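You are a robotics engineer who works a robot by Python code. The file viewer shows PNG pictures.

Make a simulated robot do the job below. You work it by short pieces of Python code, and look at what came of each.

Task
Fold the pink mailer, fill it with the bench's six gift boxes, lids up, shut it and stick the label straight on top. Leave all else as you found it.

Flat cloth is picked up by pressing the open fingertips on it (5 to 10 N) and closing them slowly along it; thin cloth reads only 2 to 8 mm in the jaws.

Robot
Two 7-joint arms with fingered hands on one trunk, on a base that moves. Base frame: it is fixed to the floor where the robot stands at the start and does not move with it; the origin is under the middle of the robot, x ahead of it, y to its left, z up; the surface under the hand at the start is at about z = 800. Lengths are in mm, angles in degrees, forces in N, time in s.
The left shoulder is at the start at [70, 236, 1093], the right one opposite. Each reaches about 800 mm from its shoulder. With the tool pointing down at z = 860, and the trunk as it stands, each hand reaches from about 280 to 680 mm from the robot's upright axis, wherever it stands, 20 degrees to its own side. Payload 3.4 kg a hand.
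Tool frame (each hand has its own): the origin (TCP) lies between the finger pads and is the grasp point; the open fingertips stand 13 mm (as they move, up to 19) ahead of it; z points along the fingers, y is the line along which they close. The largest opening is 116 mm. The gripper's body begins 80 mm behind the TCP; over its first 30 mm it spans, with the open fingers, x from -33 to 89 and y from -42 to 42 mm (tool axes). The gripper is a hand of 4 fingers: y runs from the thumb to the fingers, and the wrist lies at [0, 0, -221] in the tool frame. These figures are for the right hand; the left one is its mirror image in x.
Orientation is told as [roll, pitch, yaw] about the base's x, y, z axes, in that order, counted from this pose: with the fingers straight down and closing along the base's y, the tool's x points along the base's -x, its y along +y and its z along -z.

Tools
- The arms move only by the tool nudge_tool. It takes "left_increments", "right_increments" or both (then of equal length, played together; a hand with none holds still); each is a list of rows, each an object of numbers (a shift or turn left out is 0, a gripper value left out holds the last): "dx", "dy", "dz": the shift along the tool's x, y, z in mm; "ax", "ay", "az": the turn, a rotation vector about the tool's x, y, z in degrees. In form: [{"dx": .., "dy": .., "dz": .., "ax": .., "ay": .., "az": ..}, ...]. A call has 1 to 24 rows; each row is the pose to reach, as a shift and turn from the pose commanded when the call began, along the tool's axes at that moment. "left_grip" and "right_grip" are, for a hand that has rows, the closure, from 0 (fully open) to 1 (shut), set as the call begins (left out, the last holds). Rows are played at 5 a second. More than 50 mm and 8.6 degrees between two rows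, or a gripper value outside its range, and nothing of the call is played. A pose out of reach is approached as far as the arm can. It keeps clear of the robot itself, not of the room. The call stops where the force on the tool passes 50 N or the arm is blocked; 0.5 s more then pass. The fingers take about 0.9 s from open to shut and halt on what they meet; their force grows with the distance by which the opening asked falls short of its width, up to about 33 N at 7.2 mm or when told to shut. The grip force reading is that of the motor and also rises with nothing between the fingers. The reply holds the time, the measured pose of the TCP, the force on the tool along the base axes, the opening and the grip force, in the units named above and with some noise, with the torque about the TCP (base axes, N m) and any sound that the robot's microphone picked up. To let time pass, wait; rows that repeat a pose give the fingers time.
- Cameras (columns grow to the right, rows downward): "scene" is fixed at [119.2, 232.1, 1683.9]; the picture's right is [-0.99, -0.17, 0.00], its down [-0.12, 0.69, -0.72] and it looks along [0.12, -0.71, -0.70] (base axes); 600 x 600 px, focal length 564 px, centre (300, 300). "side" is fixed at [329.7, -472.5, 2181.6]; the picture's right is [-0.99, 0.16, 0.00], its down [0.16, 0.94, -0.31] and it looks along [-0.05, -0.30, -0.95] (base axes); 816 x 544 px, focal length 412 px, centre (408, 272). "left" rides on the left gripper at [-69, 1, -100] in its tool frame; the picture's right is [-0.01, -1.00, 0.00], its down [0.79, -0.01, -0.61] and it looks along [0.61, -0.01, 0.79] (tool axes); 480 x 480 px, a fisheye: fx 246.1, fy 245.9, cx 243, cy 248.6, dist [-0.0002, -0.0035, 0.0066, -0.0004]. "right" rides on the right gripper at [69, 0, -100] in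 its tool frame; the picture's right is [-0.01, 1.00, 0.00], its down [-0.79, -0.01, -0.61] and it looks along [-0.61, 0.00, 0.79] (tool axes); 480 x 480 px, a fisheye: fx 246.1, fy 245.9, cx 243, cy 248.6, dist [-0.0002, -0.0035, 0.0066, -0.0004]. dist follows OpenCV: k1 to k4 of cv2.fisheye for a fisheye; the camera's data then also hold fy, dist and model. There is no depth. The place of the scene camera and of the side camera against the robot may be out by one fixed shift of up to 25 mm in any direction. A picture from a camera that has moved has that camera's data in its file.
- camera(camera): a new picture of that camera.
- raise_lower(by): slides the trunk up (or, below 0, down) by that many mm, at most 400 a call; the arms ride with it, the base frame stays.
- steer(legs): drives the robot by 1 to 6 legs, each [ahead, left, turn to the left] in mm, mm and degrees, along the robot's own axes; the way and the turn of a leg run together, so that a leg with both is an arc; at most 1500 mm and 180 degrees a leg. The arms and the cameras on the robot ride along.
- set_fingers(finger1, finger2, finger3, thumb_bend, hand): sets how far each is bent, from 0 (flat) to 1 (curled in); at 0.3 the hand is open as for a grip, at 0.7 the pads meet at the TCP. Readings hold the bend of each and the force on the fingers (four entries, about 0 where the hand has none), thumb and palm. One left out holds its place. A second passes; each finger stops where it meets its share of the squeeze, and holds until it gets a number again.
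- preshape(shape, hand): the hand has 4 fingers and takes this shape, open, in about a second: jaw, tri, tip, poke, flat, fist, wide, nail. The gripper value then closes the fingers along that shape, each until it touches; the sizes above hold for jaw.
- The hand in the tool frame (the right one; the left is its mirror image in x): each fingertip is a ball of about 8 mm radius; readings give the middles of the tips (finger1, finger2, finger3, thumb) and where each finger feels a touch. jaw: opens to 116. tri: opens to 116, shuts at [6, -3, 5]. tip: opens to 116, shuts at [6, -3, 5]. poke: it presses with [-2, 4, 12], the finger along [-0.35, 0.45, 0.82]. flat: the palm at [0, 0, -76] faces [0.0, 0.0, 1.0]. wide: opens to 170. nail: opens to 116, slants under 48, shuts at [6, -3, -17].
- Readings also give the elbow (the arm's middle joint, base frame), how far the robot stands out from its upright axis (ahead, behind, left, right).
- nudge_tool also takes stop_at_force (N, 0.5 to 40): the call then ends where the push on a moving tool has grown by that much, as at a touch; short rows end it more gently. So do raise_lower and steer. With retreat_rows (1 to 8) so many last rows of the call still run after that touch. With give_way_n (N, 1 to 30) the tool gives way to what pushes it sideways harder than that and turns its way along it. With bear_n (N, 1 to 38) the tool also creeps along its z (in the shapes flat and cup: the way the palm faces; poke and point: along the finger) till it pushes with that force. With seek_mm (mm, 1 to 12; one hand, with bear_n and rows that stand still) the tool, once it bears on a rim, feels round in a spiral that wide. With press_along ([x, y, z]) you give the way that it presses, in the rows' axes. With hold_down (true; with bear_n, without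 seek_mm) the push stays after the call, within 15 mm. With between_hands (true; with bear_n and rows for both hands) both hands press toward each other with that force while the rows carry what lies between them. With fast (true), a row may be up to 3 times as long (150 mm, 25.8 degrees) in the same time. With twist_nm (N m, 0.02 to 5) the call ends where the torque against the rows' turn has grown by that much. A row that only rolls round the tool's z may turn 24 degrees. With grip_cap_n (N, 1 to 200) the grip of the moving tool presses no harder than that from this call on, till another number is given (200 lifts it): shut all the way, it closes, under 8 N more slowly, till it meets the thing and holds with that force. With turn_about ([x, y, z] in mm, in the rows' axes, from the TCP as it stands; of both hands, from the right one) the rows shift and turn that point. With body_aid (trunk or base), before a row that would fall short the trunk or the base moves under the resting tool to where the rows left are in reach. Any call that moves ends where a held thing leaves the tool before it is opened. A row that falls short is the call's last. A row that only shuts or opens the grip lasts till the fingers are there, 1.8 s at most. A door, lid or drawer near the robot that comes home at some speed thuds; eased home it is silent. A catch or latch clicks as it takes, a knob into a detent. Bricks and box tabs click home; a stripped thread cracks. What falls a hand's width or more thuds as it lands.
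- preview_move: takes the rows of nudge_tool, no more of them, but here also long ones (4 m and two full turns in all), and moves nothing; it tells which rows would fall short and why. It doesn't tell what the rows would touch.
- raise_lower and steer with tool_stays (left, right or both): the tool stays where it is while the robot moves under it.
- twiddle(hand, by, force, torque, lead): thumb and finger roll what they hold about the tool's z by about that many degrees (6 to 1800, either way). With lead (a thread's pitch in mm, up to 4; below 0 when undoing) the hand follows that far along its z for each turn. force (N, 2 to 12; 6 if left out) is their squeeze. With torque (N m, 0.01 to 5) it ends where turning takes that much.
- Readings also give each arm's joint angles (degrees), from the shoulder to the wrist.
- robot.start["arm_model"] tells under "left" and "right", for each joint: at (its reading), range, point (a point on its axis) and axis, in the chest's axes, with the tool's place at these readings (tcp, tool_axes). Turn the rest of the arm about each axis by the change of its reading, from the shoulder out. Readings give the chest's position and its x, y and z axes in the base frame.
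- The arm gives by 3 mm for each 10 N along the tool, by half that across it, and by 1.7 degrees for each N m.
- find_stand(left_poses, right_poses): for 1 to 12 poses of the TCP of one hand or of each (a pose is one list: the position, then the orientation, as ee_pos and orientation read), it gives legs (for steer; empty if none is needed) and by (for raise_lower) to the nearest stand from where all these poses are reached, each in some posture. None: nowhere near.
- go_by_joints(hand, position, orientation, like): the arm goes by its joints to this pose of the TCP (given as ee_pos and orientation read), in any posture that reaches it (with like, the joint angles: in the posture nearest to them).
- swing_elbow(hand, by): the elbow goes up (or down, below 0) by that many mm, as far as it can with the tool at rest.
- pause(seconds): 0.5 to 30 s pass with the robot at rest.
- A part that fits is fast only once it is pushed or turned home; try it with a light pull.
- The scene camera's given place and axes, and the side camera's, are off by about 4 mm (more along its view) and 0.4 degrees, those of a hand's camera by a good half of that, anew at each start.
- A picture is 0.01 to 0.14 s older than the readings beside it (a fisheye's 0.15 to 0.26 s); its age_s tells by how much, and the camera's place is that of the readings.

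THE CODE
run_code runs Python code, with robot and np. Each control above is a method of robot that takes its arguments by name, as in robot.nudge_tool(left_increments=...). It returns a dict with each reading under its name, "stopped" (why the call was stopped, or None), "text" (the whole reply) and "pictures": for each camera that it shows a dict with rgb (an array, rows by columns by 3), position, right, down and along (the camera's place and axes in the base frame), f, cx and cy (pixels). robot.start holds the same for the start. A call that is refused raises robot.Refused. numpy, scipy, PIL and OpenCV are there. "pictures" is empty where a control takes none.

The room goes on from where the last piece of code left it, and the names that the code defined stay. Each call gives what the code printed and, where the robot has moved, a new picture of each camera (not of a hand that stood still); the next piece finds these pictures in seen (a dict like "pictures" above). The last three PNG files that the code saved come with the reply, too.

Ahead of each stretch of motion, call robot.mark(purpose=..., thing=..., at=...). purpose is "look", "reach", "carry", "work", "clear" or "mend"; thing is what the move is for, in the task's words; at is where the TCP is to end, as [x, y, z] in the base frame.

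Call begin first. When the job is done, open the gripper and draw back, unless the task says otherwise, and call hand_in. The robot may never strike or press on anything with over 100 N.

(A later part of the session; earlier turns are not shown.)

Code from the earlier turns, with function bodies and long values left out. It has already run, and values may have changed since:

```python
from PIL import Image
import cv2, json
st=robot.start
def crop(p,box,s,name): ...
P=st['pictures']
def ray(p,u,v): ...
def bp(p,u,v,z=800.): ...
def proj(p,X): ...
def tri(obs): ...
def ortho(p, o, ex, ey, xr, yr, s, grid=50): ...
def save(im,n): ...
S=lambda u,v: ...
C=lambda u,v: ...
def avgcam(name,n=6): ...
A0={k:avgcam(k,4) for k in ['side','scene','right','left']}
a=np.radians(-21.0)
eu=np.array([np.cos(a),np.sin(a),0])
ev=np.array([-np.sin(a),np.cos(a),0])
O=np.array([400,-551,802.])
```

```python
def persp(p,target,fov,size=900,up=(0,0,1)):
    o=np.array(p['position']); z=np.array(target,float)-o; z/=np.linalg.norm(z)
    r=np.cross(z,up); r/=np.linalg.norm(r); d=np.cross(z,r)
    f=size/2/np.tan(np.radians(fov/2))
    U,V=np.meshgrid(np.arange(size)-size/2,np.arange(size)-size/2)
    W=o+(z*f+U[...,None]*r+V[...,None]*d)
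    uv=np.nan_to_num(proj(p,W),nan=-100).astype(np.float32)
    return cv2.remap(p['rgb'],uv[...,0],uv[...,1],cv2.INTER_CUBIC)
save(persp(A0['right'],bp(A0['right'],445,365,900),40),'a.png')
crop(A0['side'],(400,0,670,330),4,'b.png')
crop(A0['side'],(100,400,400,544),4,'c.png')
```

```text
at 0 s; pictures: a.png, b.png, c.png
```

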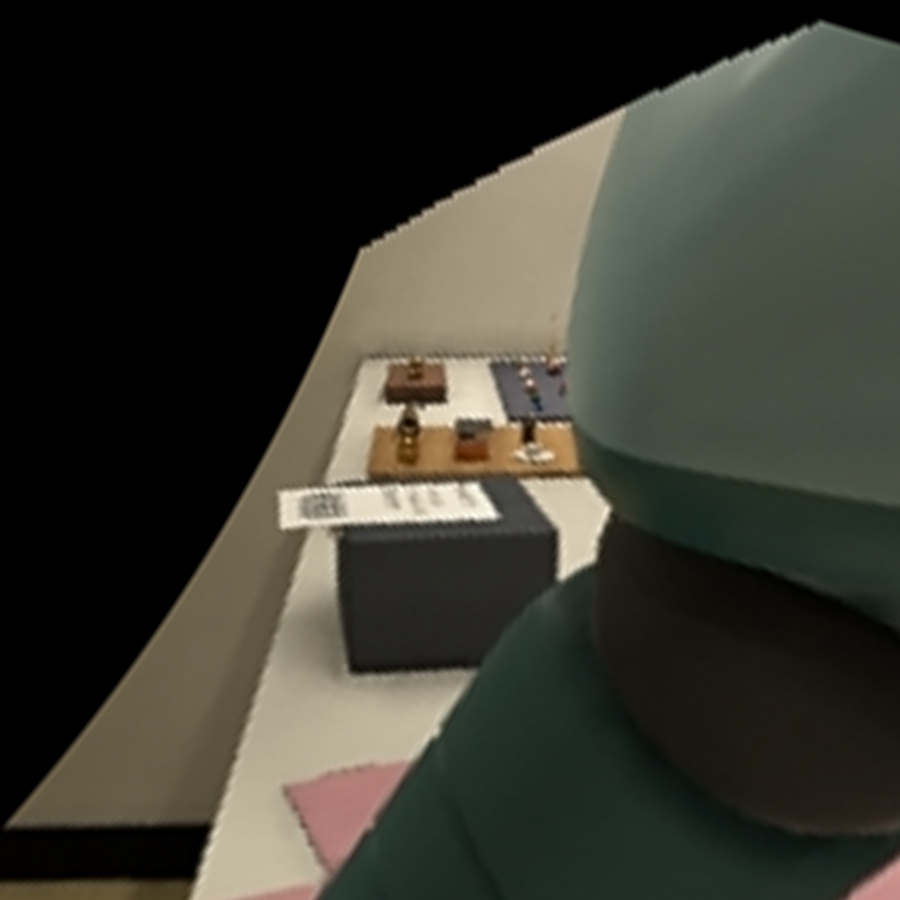

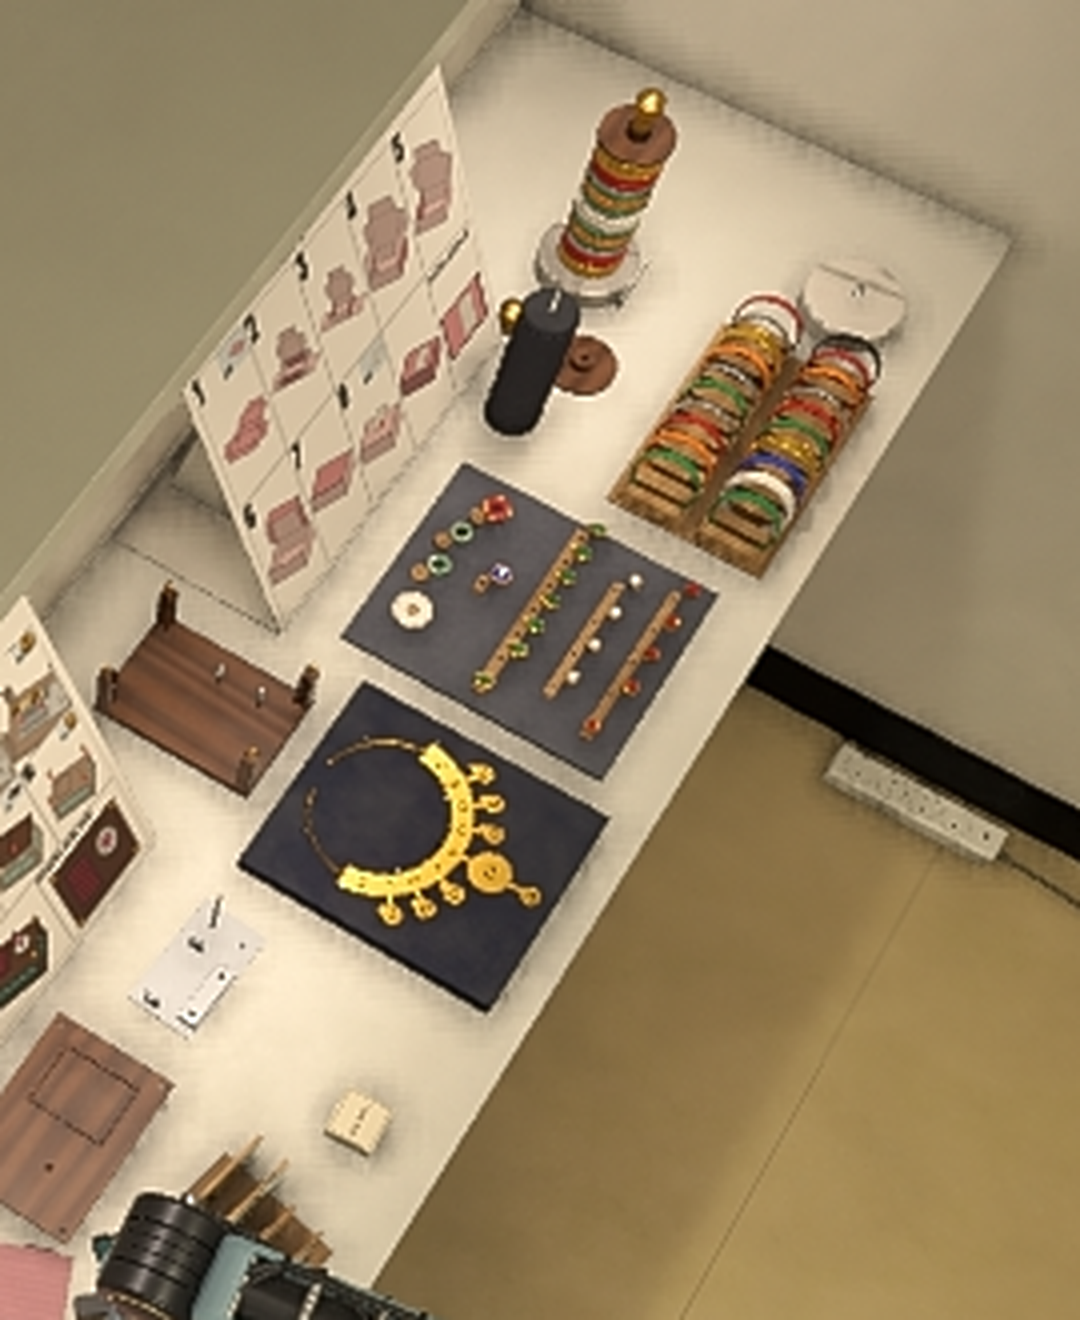

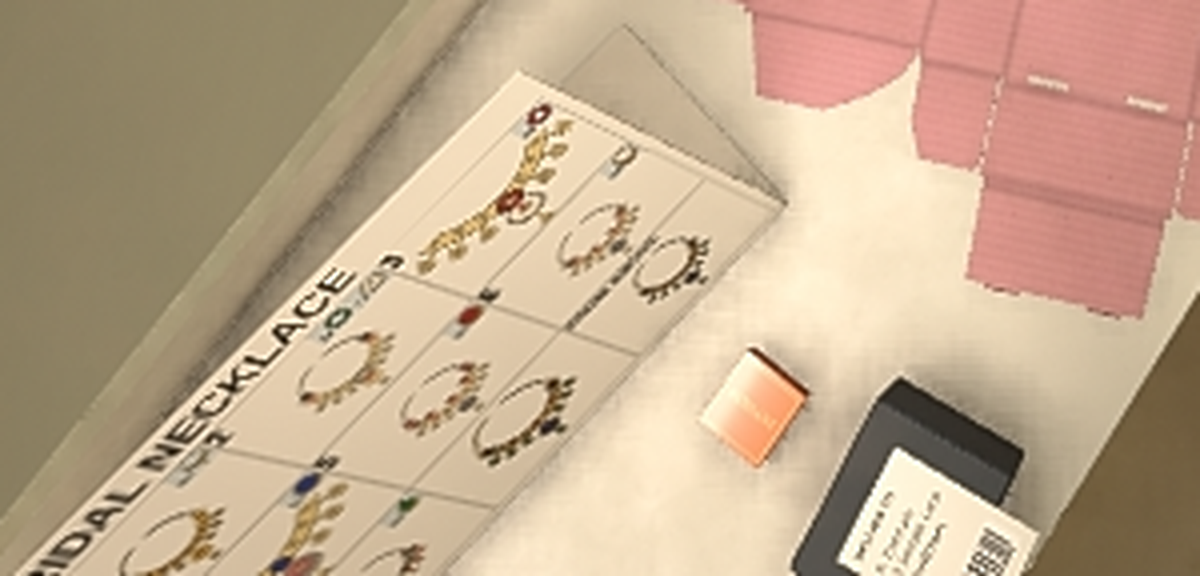

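```python
from scipy.spatial.transform import Rotation as Rot, Slerp
from scipy.optimize import least_squares
np.set_printoptions(precision=1,suppress=True,linewidth=160)
R0=np.diag([-1.,1,-1])
def rpy2R(o): return Rot.from_euler('xyz',o,degrees=True).as_matrix()@R0
def R2rpy(R): return Rot.from_matrix(R@R0.T).as_euler('xyz',degrees=True)
def rv(v): return Rot.from_rotvec(np.radians(np.array(v,float))).as_matrix()
AM=st['arm_model']
def fk(h,q):
    m=AM[h]; R=np.eye(3); t=np.zeros(3); pts=[]
    for i in range(7):
        ax=np.array(m['axis'][i]); ax=ax/np.linalg.norm(ax); p=np.array(m['point'][i])
        pts.append(R@p+t)
        Ri=rv(ax*(q[i]-m['at'][i]))
        t=R@(p-Ri@p)+t; R=R@Ri
    Rt=Rot.from_matrix(np.array(m['tool_axes']).T).as_matrix()
    return R@np.array(m['tcp'])+t, R@Rt, np.array(pts)
def ik(h,p,R,chest,q0,w=0.02):
    cp,cR=chest; pl=cR.T@(np.array(p)-cp); Rl=cR.T@R
    rg=np.array(AM[h]['range']); q0=np.clip(np.array(q0,float),rg[:,0]+2.1,rg[:,1]-2.1)
    def f(q):
        a,b,_=fk(h,q)
        return np.r_[a-pl,3*np.degrees(Rot.from_matrix(b@Rl.T).as_rotvec()),w*(q-q0)]
    s=least_squares(f,q0,bounds=(rg[:,0]+2,rg[:,1]-2))
    a,b,pts=fk(h,s.x)
    return s.x,np.linalg.norm(s.fun[:6]),pts@cR.T+cp
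# box frame
class Fr:
    def __init__(s,o,head):
        s.o=np.array(o,float); s.head=head; a=np.radians(head)
        s.R=np.array([[np.sin(a),np.cos(a),0],[-np.cos(a),np.sin(a),0],[0,0,1]])
    def w(s,p): return s.o+np.asarray(p,float)@s.R.T
    def l(s,p): return (np.asarray(p,float)-s.o)@s.R
B=Fr([400.7,-549.1,800],-21.0)
RD=np.diag([1.,-1,-1])   # tool x=+X, y=-Y, z=-Z in box frame
def ori(spin=0,tx=0,ty=0):
    # spin about vertical, then tilt about box X (tx>0: fingers point to +Y), then about box Y (ty>0: fingers point to -X)
    return rv([0,ty,0])@rv([tx,0,0])@rv([0,0,spin])@RD
print(ori(0,30,0)[:,2],ori(0,0,30)[:,2],R2rpy(B.R@ori()))
for dist,up in [(460,0),(460,120),(500,120),(460,200)]:
    cp=B.w([0,-dist,293+up]); cR=rv([0,0,-21])
    print('dist',dist,'up',up,cp)
    for h,p,R in [('right',[50,-160,15],ori(0,20)),('right',[50,-160,15],ori(0,45)),('right',[50,-40,60],ori(0,0)),('left',[-60,10,15],ori()),('right',[130,170,15],ori(0,-20)),('right',[130,170,15],ori(0,-40)),('right',[250,0,15],ori(-90,0,30)),('right',[250,0,15],ori(90,0,30))]:
        q,e,pts=ik(h,B.w(p),B.R@R,(cp,cR),[60,50,-60,90,-70,80,0])
        print(h,p,q,round(e,1),B.l(pts[3]))
```

```text
[ 0.   0.5 -0.9] [-0.5  0.  -0.9] [ 0.  0. 69.]
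dist 460 up 0 [ -28.7 -384.3 1093. ]
right [50, -160, 15] [  49.7   28.2  -78.9  140.3 -142.   113.    95.2] 0.0 [ 338.5 -194.2  134. ]
right [50, -160, 15] [  80.    12.6 -117.6  142.  -151.7  113.   131.2] 7.1 [ 268.9 -125.9  233.9]
right [50, -40, 60] [  75.1   27.   -76.2  105.  -101.1   99.8   75.5] 0.0 [ 333.2 -142.5  234.8]
left [-60, 10, 15] [  72.3   24.1  -78.3   91.7 -106.    94.7   65.4] 0.0 [-324.1 -141.2  219.3]
right [130, 170, 15] [ 84.   -3.2 -88.2  11.4 -89.1  92.6  14.9] 43.4 [ 190.1 -121.9  266.5]
right [130, 170, 15] [ 83.8  -2.1 -90.6  11.4 -83.   99.3  15.1] 90.0 [ 195.4 -121.3  264.6]
right [250, 0, 15] [ 58.7  68.4 -67.3  98.3 -74.2  71.9 112.5] 0.0 [ 478.5 -279.3  238.7]
right [250, 0, 15] [ 51.8  67.1 -58.7  98.4 -76.9  74.5 -66.8] 0.0 [ 476.4 -281.3  226.3]
dist 460 up 120 [ -28.7 -384.3 1213. ]
right [50, -160, 15] [  36.5   31.9  -87.6  127.5 -162.    95.8   89.8] 0.0 [ 354.6 -243.6  216.3]
right [50, -160, 15] [  76.5    3.7 -138.5  126.2 -162.    98.9  144.7] 0.1 [ 232.7 -130.4  329.3]
right [50, -40, 60] [  60.3   25.8  -79.8   99.1 -116.6   90.7   70.6] 0.0 [ 327.9 -164.8  290.6]
left [-60, 10, 15] [  60.4   20.9  -82.2   81.9 -116.8   83.2   60.7] 0.0 [-309.1 -158.8  285.3]
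right [130, 170, 15] [ 73.   -2.9 -91.6  11.4 -89.   77.7  14.4] 57.8 [ 191.5 -132.3  334. ]
right [130, 170, 15] [ 73.8  -2.  -95.4  11.4 -81.5  84.7  14. ] 104.5 [ 196.1 -131.2  335.4]
right [250, 0, 15] [ 49.   60.5 -72.3  86.1 -77.2  60.4 102.3] 0.0 [ 458.7 -266.7  317.1]
right [250, 0, 15] [ 43.2  59.4 -64.2  86.1 -80.9  63.2 -77. ] 0.0 [ 456.2 -272.3  305. ]
dist 500 up 120 [ -66.1 -369.9 1213. ]
right [50, -160, 15] [  36.    31.1  -81.1  122.3 -159.4   93.4   83.2] 0.0 [ 351.2 -281.9  215.5]
right [50, -160, 15] [  79.6    7.7 -136.8  123.3 -162.    92.1  140.2] 0.1 [ 251.3 -166.5  344.4]
right [50, -40, 60] [  63.8   22.5  -80.7   88.8 -113.9   88.2   64.7] 0.0 [ 312.6 -193.3  302.2]
left [-60, 10, 15] [  64.2   15.7  -83.8   69.  -113.    80.4   53.9] 0.0 [-284.8 -186.5  297.8]
right [130, 170, 15] [ 73.3  -2.5 -88.8  11.4 -92.3  72.5  14.1] 81.6 [ 193.8 -171.3  336.3]
right [130, 170, 15] [ 74.9  -1.7 -98.9  11.4 -78.5  79.2  13.6] 127.9 [ 197.9 -170.   338.8]
right [250, 0, 15] [ 52.5  52.7 -71.8  74.  -76.6  64.5  98.6] 0.0 [ 435.2 -277.8  307.6]
right [250, 0, 15] [ 47.6  51.5 -63.8  74.  -81.2  67.4 -80.7] 0.0 [ 432.1 -282.9  295.2]
dist 460 up 200 [ -28.7 -384.3 1293. ]
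right [50, -160, 15] [  45.8   28.6 -105.6  114.1 -162.    80.6  101.3] 0.1 [ 340.8 -215.5  312. ]
right [50, -160, 15] [  68.6   -2.8 -145.   109.6 -162.    91.1  148.5] 8.4 [ 204.4 -146.9  372.8]
right [50, -40, 60] [  52.6   22.9  -82.3   89.5 -124.1   82.3   66.6] 0.0 [ 314.5 -180.5  337.7]
left [-60, 10, 15] [  54.4   15.7  -85.3   68.7 -120.7   73.4   56.2] 0.0 [-284.5 -170.   337.1]
right [130, 170, 15] [ 65.1  -2.6 -86.4  11.4 -96.5  66.8  14.4] 75.6 [ 193.2 -144.6  381. ]
right [130, 170, 15] [ 65.2  -1.9 -80.   11.4 -99.2  75.5  13.5] 121.4 [ 197.1 -142.4  384.5]
right [250, 0, 15] [ 43.9  51.4 -74.5  71.4 -75.9  54.8  92.5] 0.0 [ 430.8 -253.1  361.4]
right [250, 0, 15] [ 38.5  50.2 -65.6  71.5 -81.3  58.1 -86.7] 0.0 [ 427.6 -261.1  349.1]
at 0 s; pictures: none, as the robot has not moved
```

```python
LAST={}
def upd(r):
    global LAST
    LAST.update({k:v for k,v in r.items() if k!='pictures'}); return r
upd(st)
def drive_to(xy,head,**kw):
    x,y,h=LAST['robot x, y, heading']
    th=(head-h+180)%360-180; d=np.array(xy[:2])-[x,y]
    a=np.radians(-(h+th/2)); d=np.array([[np.cos(a),-np.sin(a)],[np.sin(a),np.cos(a)]])@d
    if abs(th)>1e-3: d=d/np.sinc(th/360)
    r=upd(robot.steer(legs=[[float(d[0]),float(d[1]),float(th)]],**kw)); return r
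tgt=B.w([0,-480,0]); print(tgt)
robot.mark(purpose='reach',thing='pink mailer',at=[390,-563,952])
r=drive_to(tgt,-21); print(r['text'])
```

```text
[ -47.4 -377.1  800. ]
t: 2.8
left_ee_pos: [390.1, -555.2, 952.5]
left_orientation: [-0.1, 0.1, -21.0]
left_force: [0.6, -0.9, 0.3]
left_torque: [0.02, 0.0, 0.04]
left_gripper_width: 116.0
left_finger_force: 0.0
left_shape: jaw
left_bend: [0.3, 0.3, 0.3, 0.3]
left_finger forces: [0.0, 0.1, 0.1, 0.0, 0.0, 0.1]
left_fingertips: [[-18.8, 66.3, 4.9], [19.1, 66.3, 5.1], [19.6, -66.3, 4.6], [-19.0, -66.6, 5.3]]
left_joint angles: [90.4, 9.3, -75.8, 79.4, -92.3, 104.1, -20.1]
left_elbow: [362.6, -257.6, 1100.8]
right_ee_pos: [-86.7, -1073.5, 954.0]
right_orientation: [0.1, 0.1, -21.0]
right_force: [0.5, -0.9, 0.4]
right_torque: [0.01, -0.01, 0.0]
right_gripper_width: 115.7
right_finger_force: 0.1
right_shape: jaw
right_bend: [0.3, 0.3, 0.3, 0.3]
right_finger forces: [0.1, 0.0, 0.1, 0.0, 0.0, 0.1]
right_fingertips: [[19.0, 65.8, 4.4], [-18.8, 66.6, 5.7], [-18.9, -66.3, 5.0], [19.2, -65.9, 5.1]]
right_joint angles: [47.6, 124.9, -61.1, 85.3, 113.3, -84.5, -124.7]
right_elbow: [-237.0, -808.5, 1193.4]
trunk travel left (down, up): [-600.0, 340.0]
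robot x, y, heading: [-46.7, -372.3, -21.2]
stands out: [570.0, 263.0, 320.0, 745.0]
chest position: [-45.4, -371.7, 1093.6]
chest axes: [[0.9333, -0.3591, -0.0019], [0.3591, 0.9333, 0.0005], [0.0016, -0.0011, 1.0]]
at 3 s; pictures: scene, right, left, side
```

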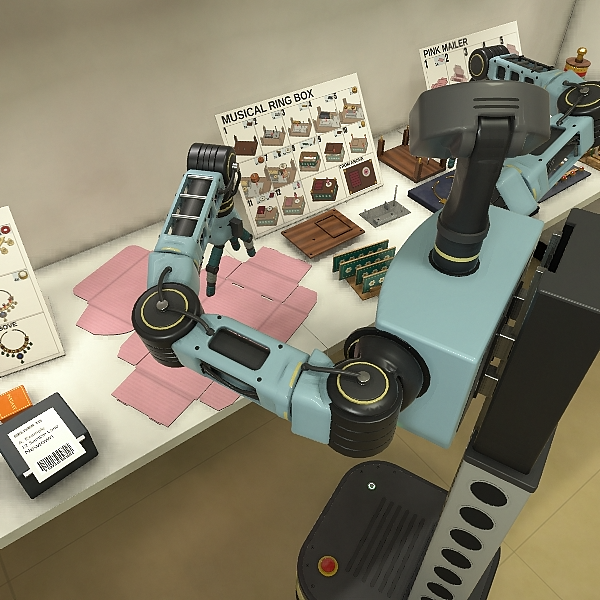

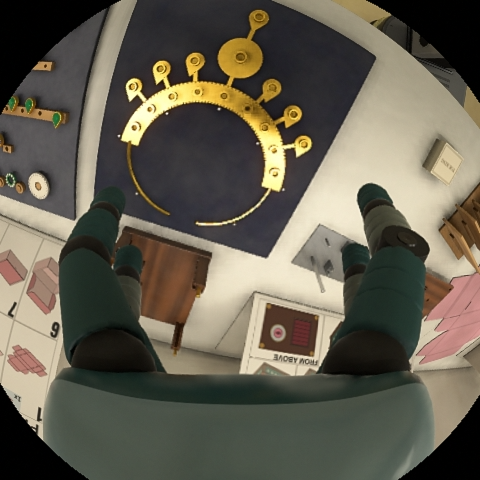

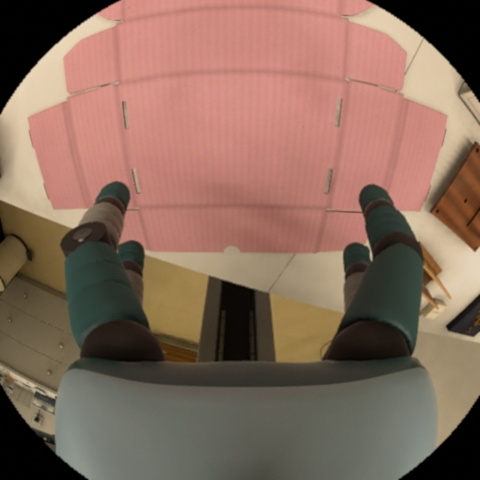

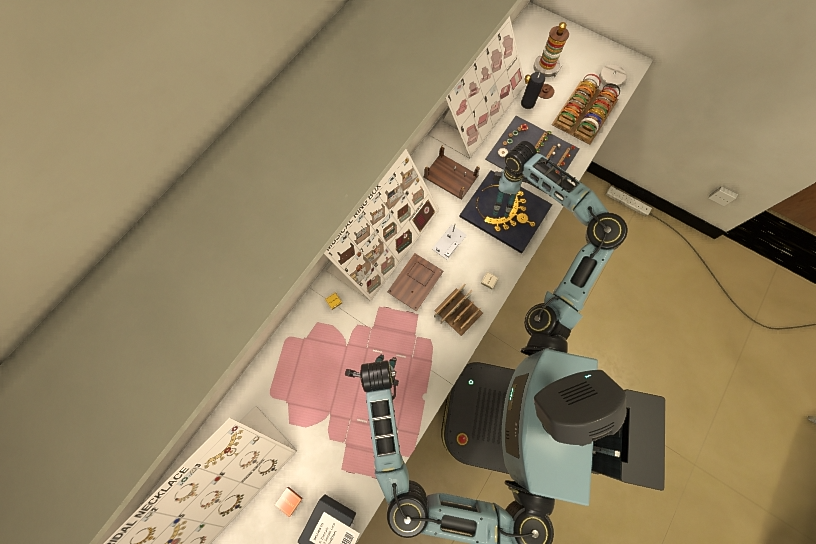

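```python
A1={k:avgcam(k,4) for k in ['side','scene','right','left']}
def bortho(p,z=2,xr=(-300,300),yr=(-180,200),s=2,grid=20,F=None):
    F=F or B
    return ortho(p,F.w([0,0,z]),F.R[:,0],F.R[:,1],xr,yr,s,grid)
save(bortho(A1['left'],2,(-280,280),(-180,180),2.5),'a.png')
save(persp(A1['right'],bp(A1['right'],30,310,900),50),'b.png')
save(persp(A1['right'],bp(A1['right'],443,160,820),30,600),'c.png')
```

```text
at 3 s; pictures: a.png, b.png, c.png
```

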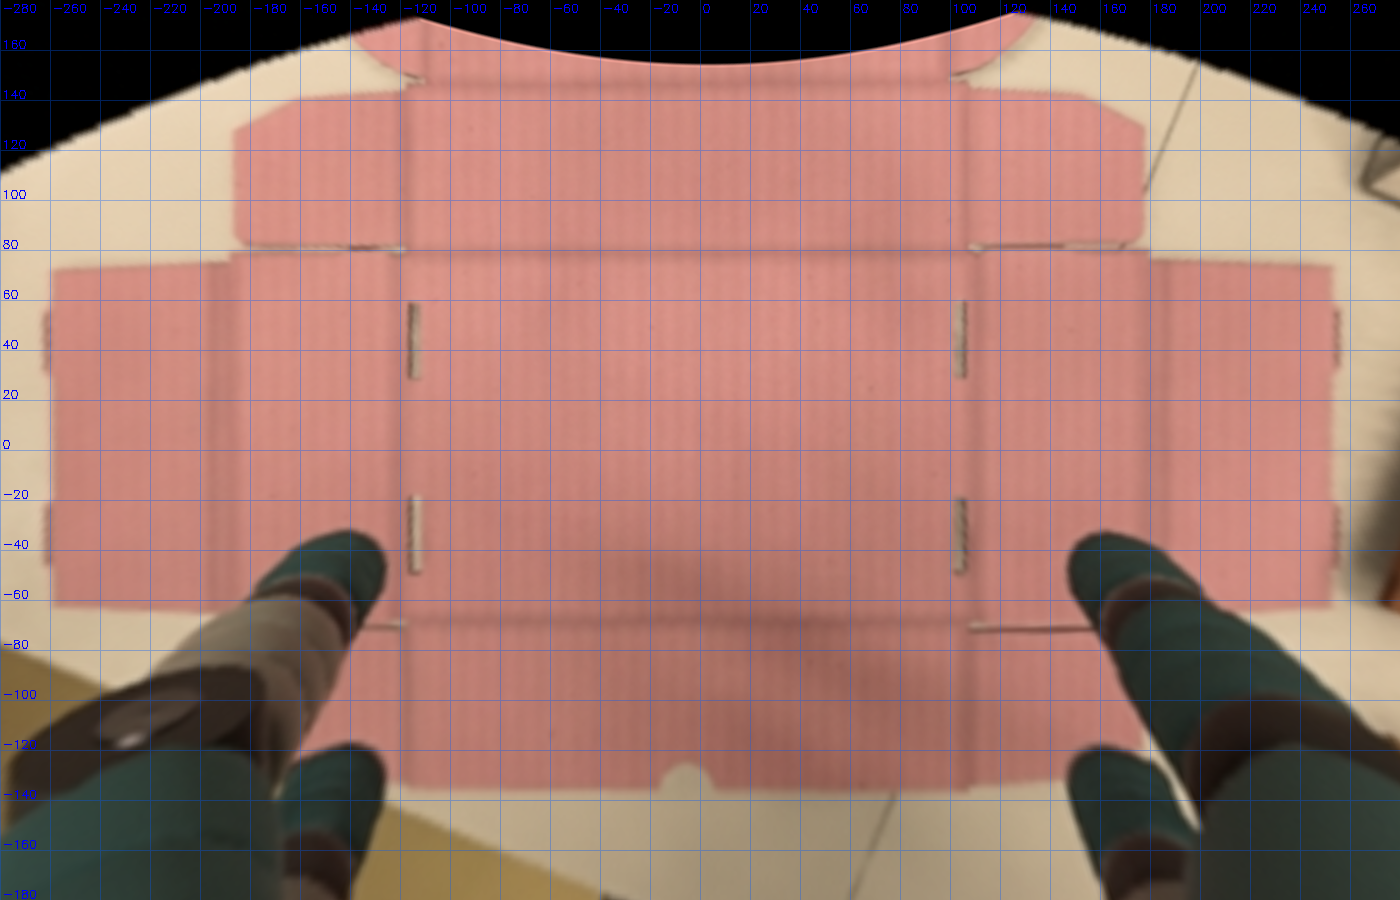

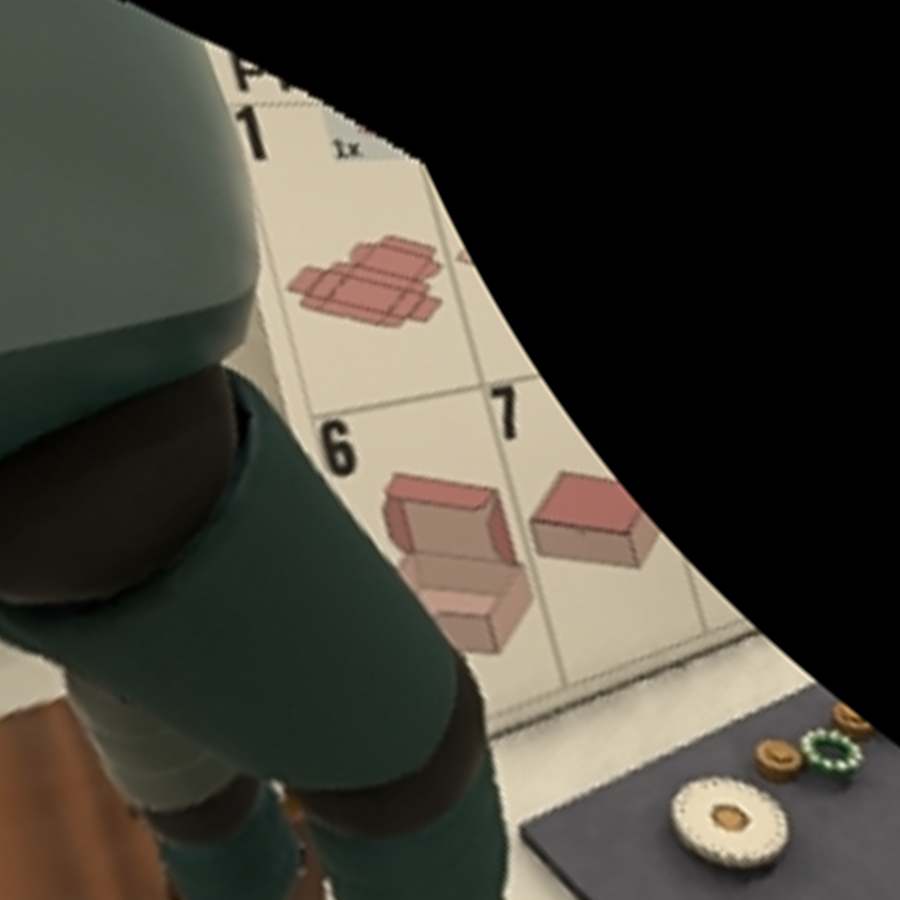

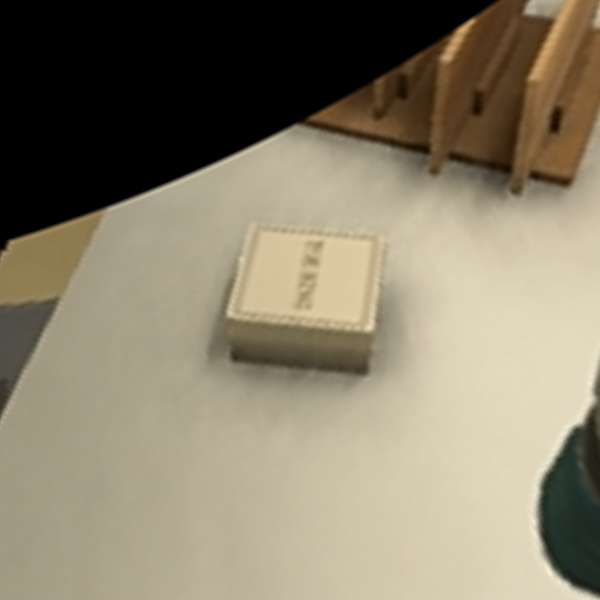

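```python
B=Fr(B.w([-3.5,3,0]),-21.0)
def pose(h): return np.array(LAST[h+'_ee_pos'],float), rpy2R(LAST[h+'_orientation'])
def bpose(h):
    p,R=pose(h); return B.l(p), B.R.T@R
def tips(h,F=None):
    p,R=pose(h); return (F or B).l(p+np.array(LAST[h+'_fingertips'])@R.T)
def ang(Ra,Rb): return np.degrees(np.linalg.norm(Rot.from_matrix(Ra.T@Rb).as_rotvec()))
def lerpR(Ra,Rb,s): return Ra@Rot.from_rotvec(s*Rot.from_matrix(Ra.T@Rb).as_rotvec()).as_matrix()
def dense(start,wps,step=40,astep=7.5):
    # wps: (p,R[,step]) in box frame -> list of poses
    out=[]; p0,Ra=start
    for w in wps:
        p1=np.array(w[0],float); Rb=Ra if (len(w)<2 or w[1] is None) else w[1]
        stp=w[2] if len(w)>2 else step
        n=max(1,int(np.ceil(max(np.linalg.norm(p1-p0)/stp,ang(Ra,Rb)/astep)-1e-6)))
        for i in range(1,n+1): out.append((p0+(p1-p0)*i/n,lerpR(Ra,Rb,i/n)))
        p0,Ra=p1,Rb
    return out
def resamp(start,path,n):
    if len(path)==n: return path
    full=[start]+path; out=[]
    for i in range(1,n+1):
        s=i/n*len(path); k=min(int(s),len(path)-1); f=s-k
        out.append((full[k][0]+(full[k+1][0]-full[k][0])*f,lerpR(full[k][1],full[k+1][1],f)))
    return out
def smooth(start,path,it=1):
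    for _ in range(it):
        full=[start]+path
        path=[((full[i-1][0]+2*full[i][0]+full[i+1][0])/4,full[i][1]) for i in range(1,len(full)-1)]+[path[-1]]
    return path
def rows(start,path):
    p0,Ra=start; out=[]
    for p,R in path:
        d=Ra.T@(p-p0); a=np.degrees(Rot.from_matrix(Ra.T@R).as_rotvec())
        out.append(dict(zip(['dx','dy','dz','ax','ay','az'],[round(float(x),2) for x in np.r_[d,a]])))
    return out
def brief(r=None,hs=('left','right')):
    r=r or LAST
    for h in hs:
        p,R=bpose(h)
        print(h,'p',p,'z',np.round(R[:,2],2).tolist(),'x',np.round(R[:,0],2).tolist(),'F',np.array(LAST[h+'_force'])@B.R,'w',LAST[h+'_gripper_width'],'gf',LAST[h+'_finger_force'],'ff',LAST[h+'_finger forces'],'q',np.round(LAST[h+'_joint angles']).astype(int).tolist())
def extra(r):
    known=('t:','left_','right_','trunk','robot x','stands out','chest')
    for l in r['text'].split('\n'):
        if l.strip() and (not l.startswith(known) or 'touch' in l): print('  >>',l)
    if r.get('stopped'): print('STOPPED:',r['stopped'])
def go(L=None,R=None,gl=None,gr=None,step=40,astep=7.5,sm=0,preview=False,quiet=False,starts=None,**kw):
    S={};Pth={}
    for h,w in (('left',L),('right',R)):
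        if w is not None:
            S[h]=(starts or {}).get(h) or bpose(h); Pth[h]=smooth(S[h],dense(S[h],w,step,astep),sm)
    n=max(len(v) for v in Pth.values())
    for h in Pth: Pth[h]=resamp(S[h],Pth[h],n)
    if preview:
        m=min(n,24); a={h+'_increments':rows(S[h],resamp(S[h],Pth[h],m)) for h in Pth}
        r=robot.preview_move(**a); print(n,'rows;',r['text']); return r
    k=int(np.ceil(n/24)); cuts=[int(round(i*n/k)) for i in range(k+1)]
    for j in range(k):
        a={h+'_increments':rows(S[h] if j==0 else Pth[h][cuts[j]-1],Pth[h][cuts[j]:cuts[j+1]]) for h in Pth}
        if j==0:
            if gl is not None: a['left_grip']=float(gl)
            if gr is not None: a['right_grip']=float(gr)
        r=upd(robot.nudge_tool(**a,**kw)); extra(r)
        if r.get('stopped'): break
    if not quiet: brief(r,list(Pth))
    return r
def mark(purpose,thing,p): robot.mark(purpose=purpose,thing=thing,at=[round(float(x),1) for x in B.w(p)])
brief()
Lw=[([-45,45,40],ori(-90))]
Rw=[([220,-190,154],ori(-20,10)),([70,-155,70],ori(0,15))]
go(L=Lw,R=Rw,sm=2,preview=True)
```

```text
left p [ 13.  -10.7 152.5] z [0.0, -0.0, -1.0] x [-0.0, -1.0, 0.0] F [0.6 0.9 0.3] w 116.0 gf 0.0 ff [0.0, 0.1, 0.1, 0.0, 0.0, 0.1] q [90, 9, -76, 79, -92, 104, -20]
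right p [ 667.7 -270.1  154. ] z [-0.0, -0.0, -1.0] x [-0.0, -1.0, 0.0] F [0.7 0.8 0.4] w 115.7 gf 0.1 ff [0.1, 0.0, 0.1, 0.0, 0.0, 0.1] q [48, 125, -61, 85, 113, -84, -125]
17 rows; right hand would fall short: row 8, 9, 10, 11, 12, 13, 14, 15, 16, 17 (row 8: joint 4 at its end (1 is at the shoulder); short by 8.0 mm and 1.0 degrees; another posture of the arm reaches the last pose; with body_aid the robot looks for a place from which the rows are in reach)
left fingertips at the last pose, as now bent (base frame): [[503.0, -466.0, 836.0], [468.0, -452.0, 836.0], [421.0, -576.0, 835.0], [456.0, -589.0, 835.0]]
right fingertips at the last pose, as now bent (base frame): [[169.0, -552.0, 848.0], [182.0, -517.0, 848.0], [301.0, -563.0, 883.0], [288.0, -598.0, 883.0]]
at 3 s; pictures: scene, side
```

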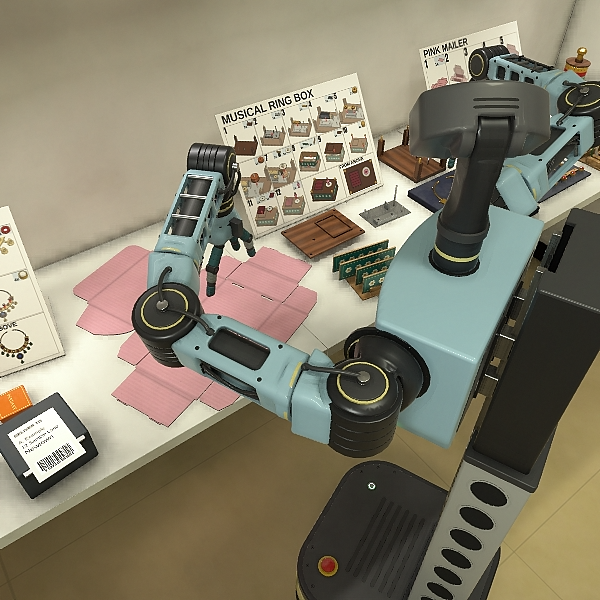

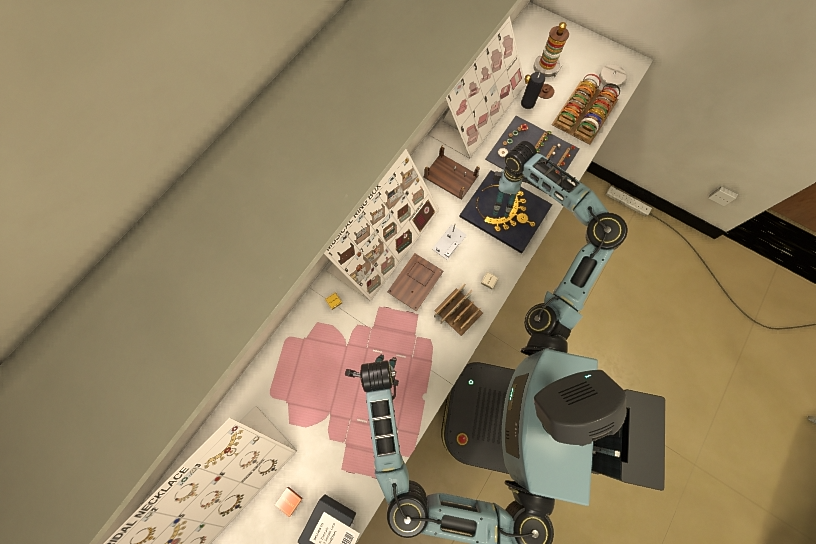

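```python
Rw=[([420,-130,160],ori(-55,0)),([220,-100,150],ori(-20,0)),([70,-150,70],ori(0,12))]
r=go(L=Lw,R=Rw,sm=2,preview=True)
def chest(): return np.array(LAST['chest position'],float),Rot.from_matrix(np.array(LAST['chest axes']).T).as_matrix()
def iktrack(h,path,up=0,fwd=0,side=0,q=None,every=1):
    cp,cR=chest(); cp=cp+B.R@np.array([side,fwd,up]); q=np.array(LAST[h+'_joint angles'] if q is None else q)
    for i,(p,R) in enumerate(path):
        q,e,pts=ik(h,B.w(p),B.R@R,(cp,cR),q)
        if i%every==0 or i==len(path)-1: print(p,np.round(q).astype(int),round(e,1),'elb',B.l(pts[3]).round())
    return q
q=iktrack('right',dense(bpose('right'),Rw+[([70,-150,0],ori(0,12))]),every=3)
q=iktrack('right',dense(bpose('right'),Rw+[([70,-150,0],ori(0,12))]),up=100,every=3)
```

```text
19 rows; every row is in reach
left fingertips at the last pose, as now bent (base frame): [[503.0, -466.0, 836.0], [468.0, -452.0, 836.0], [421.0, -576.0, 835.0], [456.0, -589.0, 835.0]]
right fingertips at the last pose, as now bent (base frame): [[172.0, -554.0, 852.0], [186.0, -518.0, 852.0], [306.0, -565.0, 879.0], [293.0, -600.0, 879.0]]
[ 636.8 -252.6  154.8] [  48  125  -59   91  113  -84 -123] 0.0 elb [ 470. -506.  397.]
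[ 543.9 -200.   157. ] [  47  123  -50  107  111  -85 -116] 0.0 elb [ 474. -496.  396.]
[ 451.  -147.5  159.2] [  42  110  -35  116  107  -91 -107] 0.0 elb [ 495. -449.  367.]
[ 353.3 -120.   156.7] [  45   84  -26  122   96 -108 -100] 0.0 elb [ 502. -369.  283.]
[ 253.3 -105.   151.7] [  64   64  -46  124   93 -113  -98] 0.0 elb [ 470. -283.  253.]
[ 160. -120.  118.] [  67   51  -57  132   84 -110  -93] 0.0 elb [ 428. -233.  233.]
[  70. -150.   70.] [  66   34  -71  136   66 -108  -87] 0.0 elb [ 363. -192.  203.]
[  70. -150.    0.] [  59   37  -80  133   54 -100  -90] 0.0 elb [ 372. -209.  178.]
[ 636.8 -252.6  154.8] [  47  120  -73   94  110  -69 -122] 0.0 elb [ 481. -493.  479.]
[ 543.9 -200.   157. ] [  46  118  -65  110  104  -70 -114] 0.0 elb [ 485. -482.  476.]
[ 451.  -147.5  159.2] [  45  106  -55  118   96  -77 -106] 0.0 elb [ 501. -442.  444.]
[ 353.3 -120.   156.7] [  47   89  -50  125   88  -88 -101] 0.0 elb [ 505. -384.  391.]
[ 253.3 -105.   151.7] [  52   68  -53  127   80  -99 -101] 0.0 elb [ 477. -308.  332.]
[ 160. -120.  118.] [  52   52  -63  131   66 -100  -98] 0.0 elb [ 433. -260.  290.]
[  70. -150.   70.] [  50   36  -78  131   45 -100  -94] 0.0 elb [ 370. -229.  246.]
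[  70. -150.    0.] [ 45  36 -84 123  36 -90 -95] 0.0 elb [ 371. -246.  228.]
at 3 s; pictures: scene, side
```

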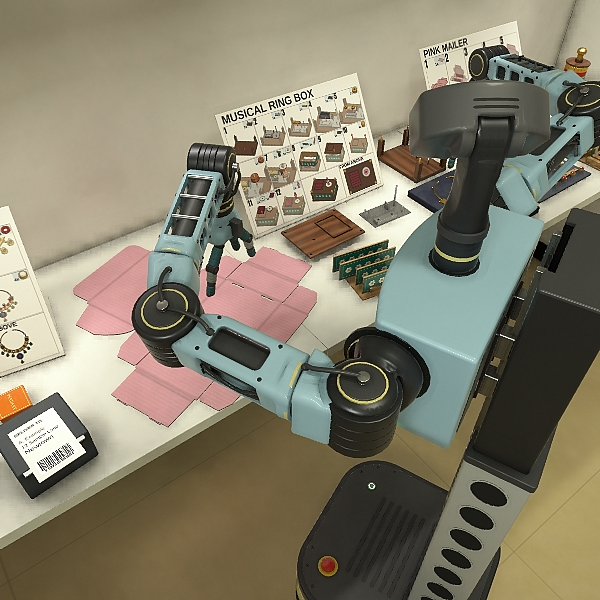

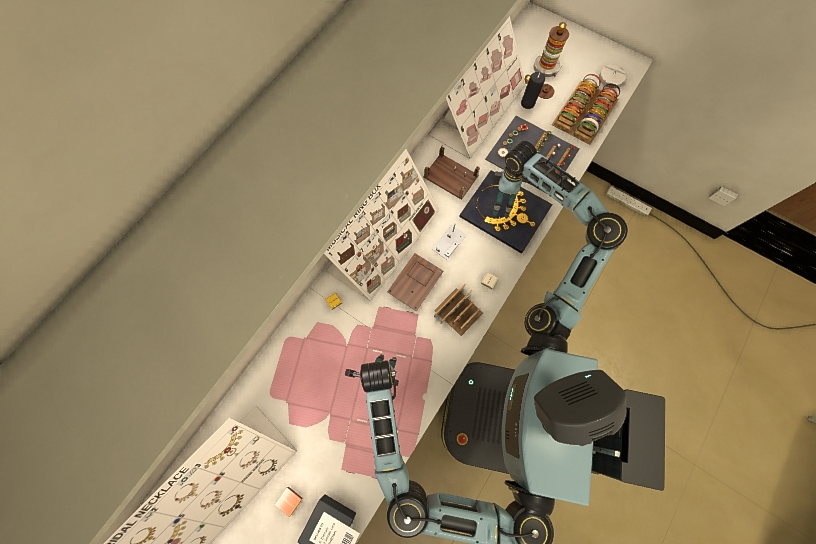

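```python
mark('reach','pink mailer',[70,-150,60])
r=upd(robot.preshape(shape='nail',hand='right')); print(r['right_fingertips'],r['right_bend'])
Rw=[([420,-130,160],ori(-55,0)),([220,-100,150],ori(-20,0)),([70,-150,60],ori(0,12))]
r=go(L=[([-45,45,25],ori(-90))],R=Rw,sm=2,gr=0.68,step=45)
print(r['text'])
```

```text
[[19.0, 65.8, 4.4], [-18.8, 66.6, 5.7], [-18.9, -66.3, 5.0], [19.2, -65.9, 5.1]] [0.3, 0.3, 0.3, 0.3]
  >> left joints allow a turn about the tool's z of: [140.0, -210.0]
  >> right joints allow a turn about the tool's z of: [260.0, -90.0]
left p [-45.6  44.2  25.2] z [-0.0, -0.0, -1.0] x [-0.0, -1.0, 0.0] F [ 0.3  0.9 -0.1] w 116.0 gf 0.1 ff [0.0, 0.0, 0.0, 0.0, 0.0, 0.0] q [82, 16, -86, 74, -98, 89, -33]
right p [  67.9 -147.9   59.4] z [0.0, 0.21, -0.98] x [1.0, -0.0, 0.0] F [ 0.3 -0.7  0. ] w 37.4 gf 0.1 ff [0.0, 0.1, 0.1, 0.0, 0.1, 0.0] q [73, 35, -80, 135, 68, -102, -84]
t: 8.4
left_ee_pos: [462.3, -520.2, 825.2]
left_orientation: [0.0, 0.1, -21.0]
left_force: [0.7, -0.6, -0.1]
left_torque: [-0.01, -0.02, 0.0]
left_gripper_width: 116.0
left_finger_force: 0.1
left_shape: jaw
left_bend: [0.3, 0.3, 0.3, 0.3]
left_finger forces: [0.0, 0.0, 0.0, 0.0, 0.0, 0.0]
left_fingertips: [[-18.8, 66.3, 4.9], [19.1, 66.3, 5.1], [19.6, -66.3, 4.6], [-19.0, -66.6, 5.3]]
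left_joint angles: [82.0, 16.1, -86.5, 73.5, -97.9, 89.1, -32.8]
left_elbow: [369.5, -227.0, 1058.9]
right_ee_pos: [242.3, -557.3, 859.4]
right_orientation: [-11.9, 0.1, 68.9]
right_force: [-0.8, 0.0, 0.0]
right_torque: [-0.02, -0.01, 0.03]
right_gripper_width: 37.4
right_finger_force: 0.1
right_shape: nail
right_bend: [0.61, 0.61, 0.61, 0.48]
right_finger forces: [0.0, 0.1, 0.1, 0.0, 0.1, 0.0]
right_fingertips: [[19.2, 26.7, -15.6], [-19.8, 25.8, -16.0], [-18.9, -26.1, -15.7], [19.8, -25.7, -16.8]]
right_joint angles: [73.0, 35.0, -79.5, 135.1, 68.4, -101.7, -84.3]
right_elbow: [102.0, -826.4, 1028.2]
left joints allow a turn about the tool's z of: [140.0, -210.0]
right joints allow a turn about the tool's z of: [260.0, -90.0]
trunk travel left (down, up): [-600.0, 340.0]
robot x, y, heading: [-46.7, -372.3, -21.2]
stands out: [625.0, 263.0, 350.0, 434.0]
chest position: [-44.8, -372.2, 1093.4]
chest axes: [[0.9333, -0.359, -0.003], [0.359, 0.9333, 0.0002], [0.0027, -0.0013, 1.0]]
at 8 s; pictures: scene, right, left, side
```

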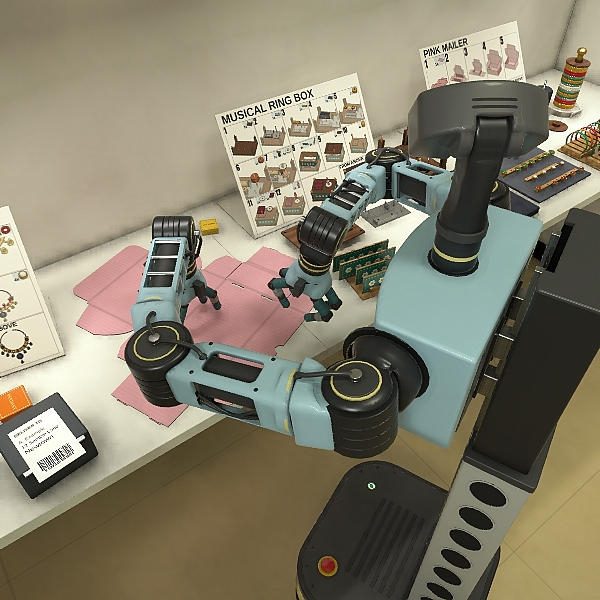

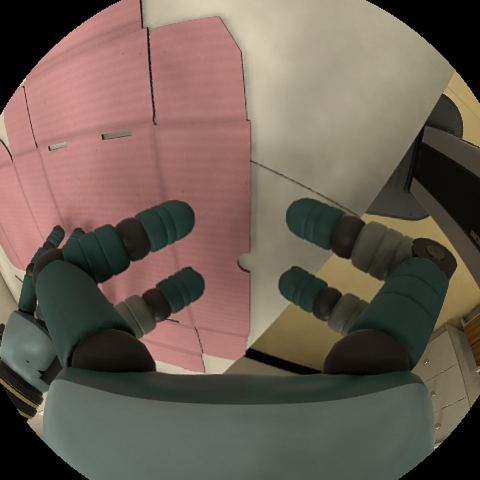

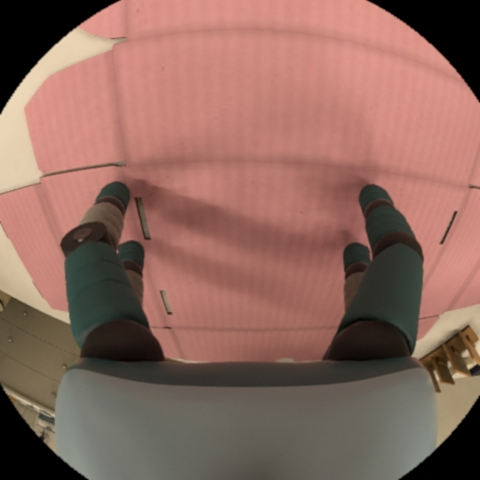

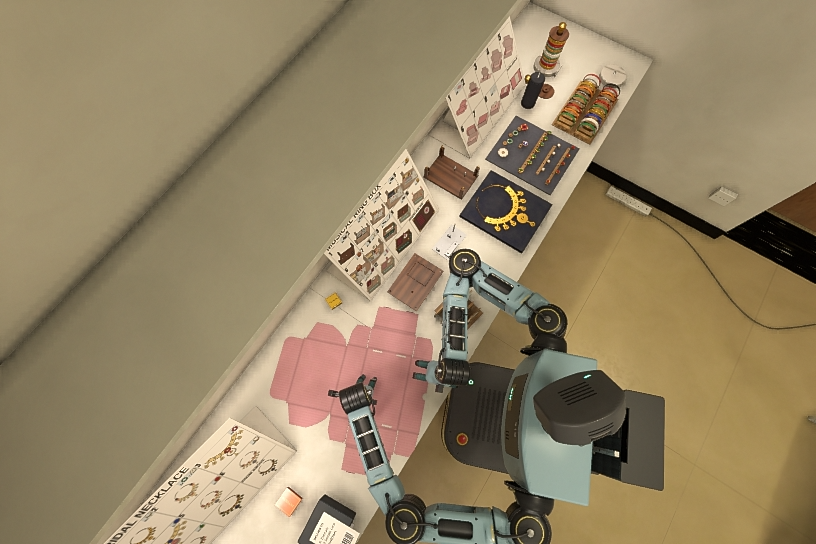

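```python
pr=avgcam('right',4)
def toolortho(p,h,x,s=6):
    t,R=pose(h)
    return ortho(p,t+R[:,0]*x,R[:,1],-R[:,2],(-90,90),(-30,100),s,10)
save(toolortho(pr,'right',19),'a.png')
save(toolortho(avgcam('left',2),'left',-19),'b.png')
crop(seen['scene'],(250,220,370,340),7,'c.png')
```

```text
at 8 s; pictures: a.png, b.png, c.png
```

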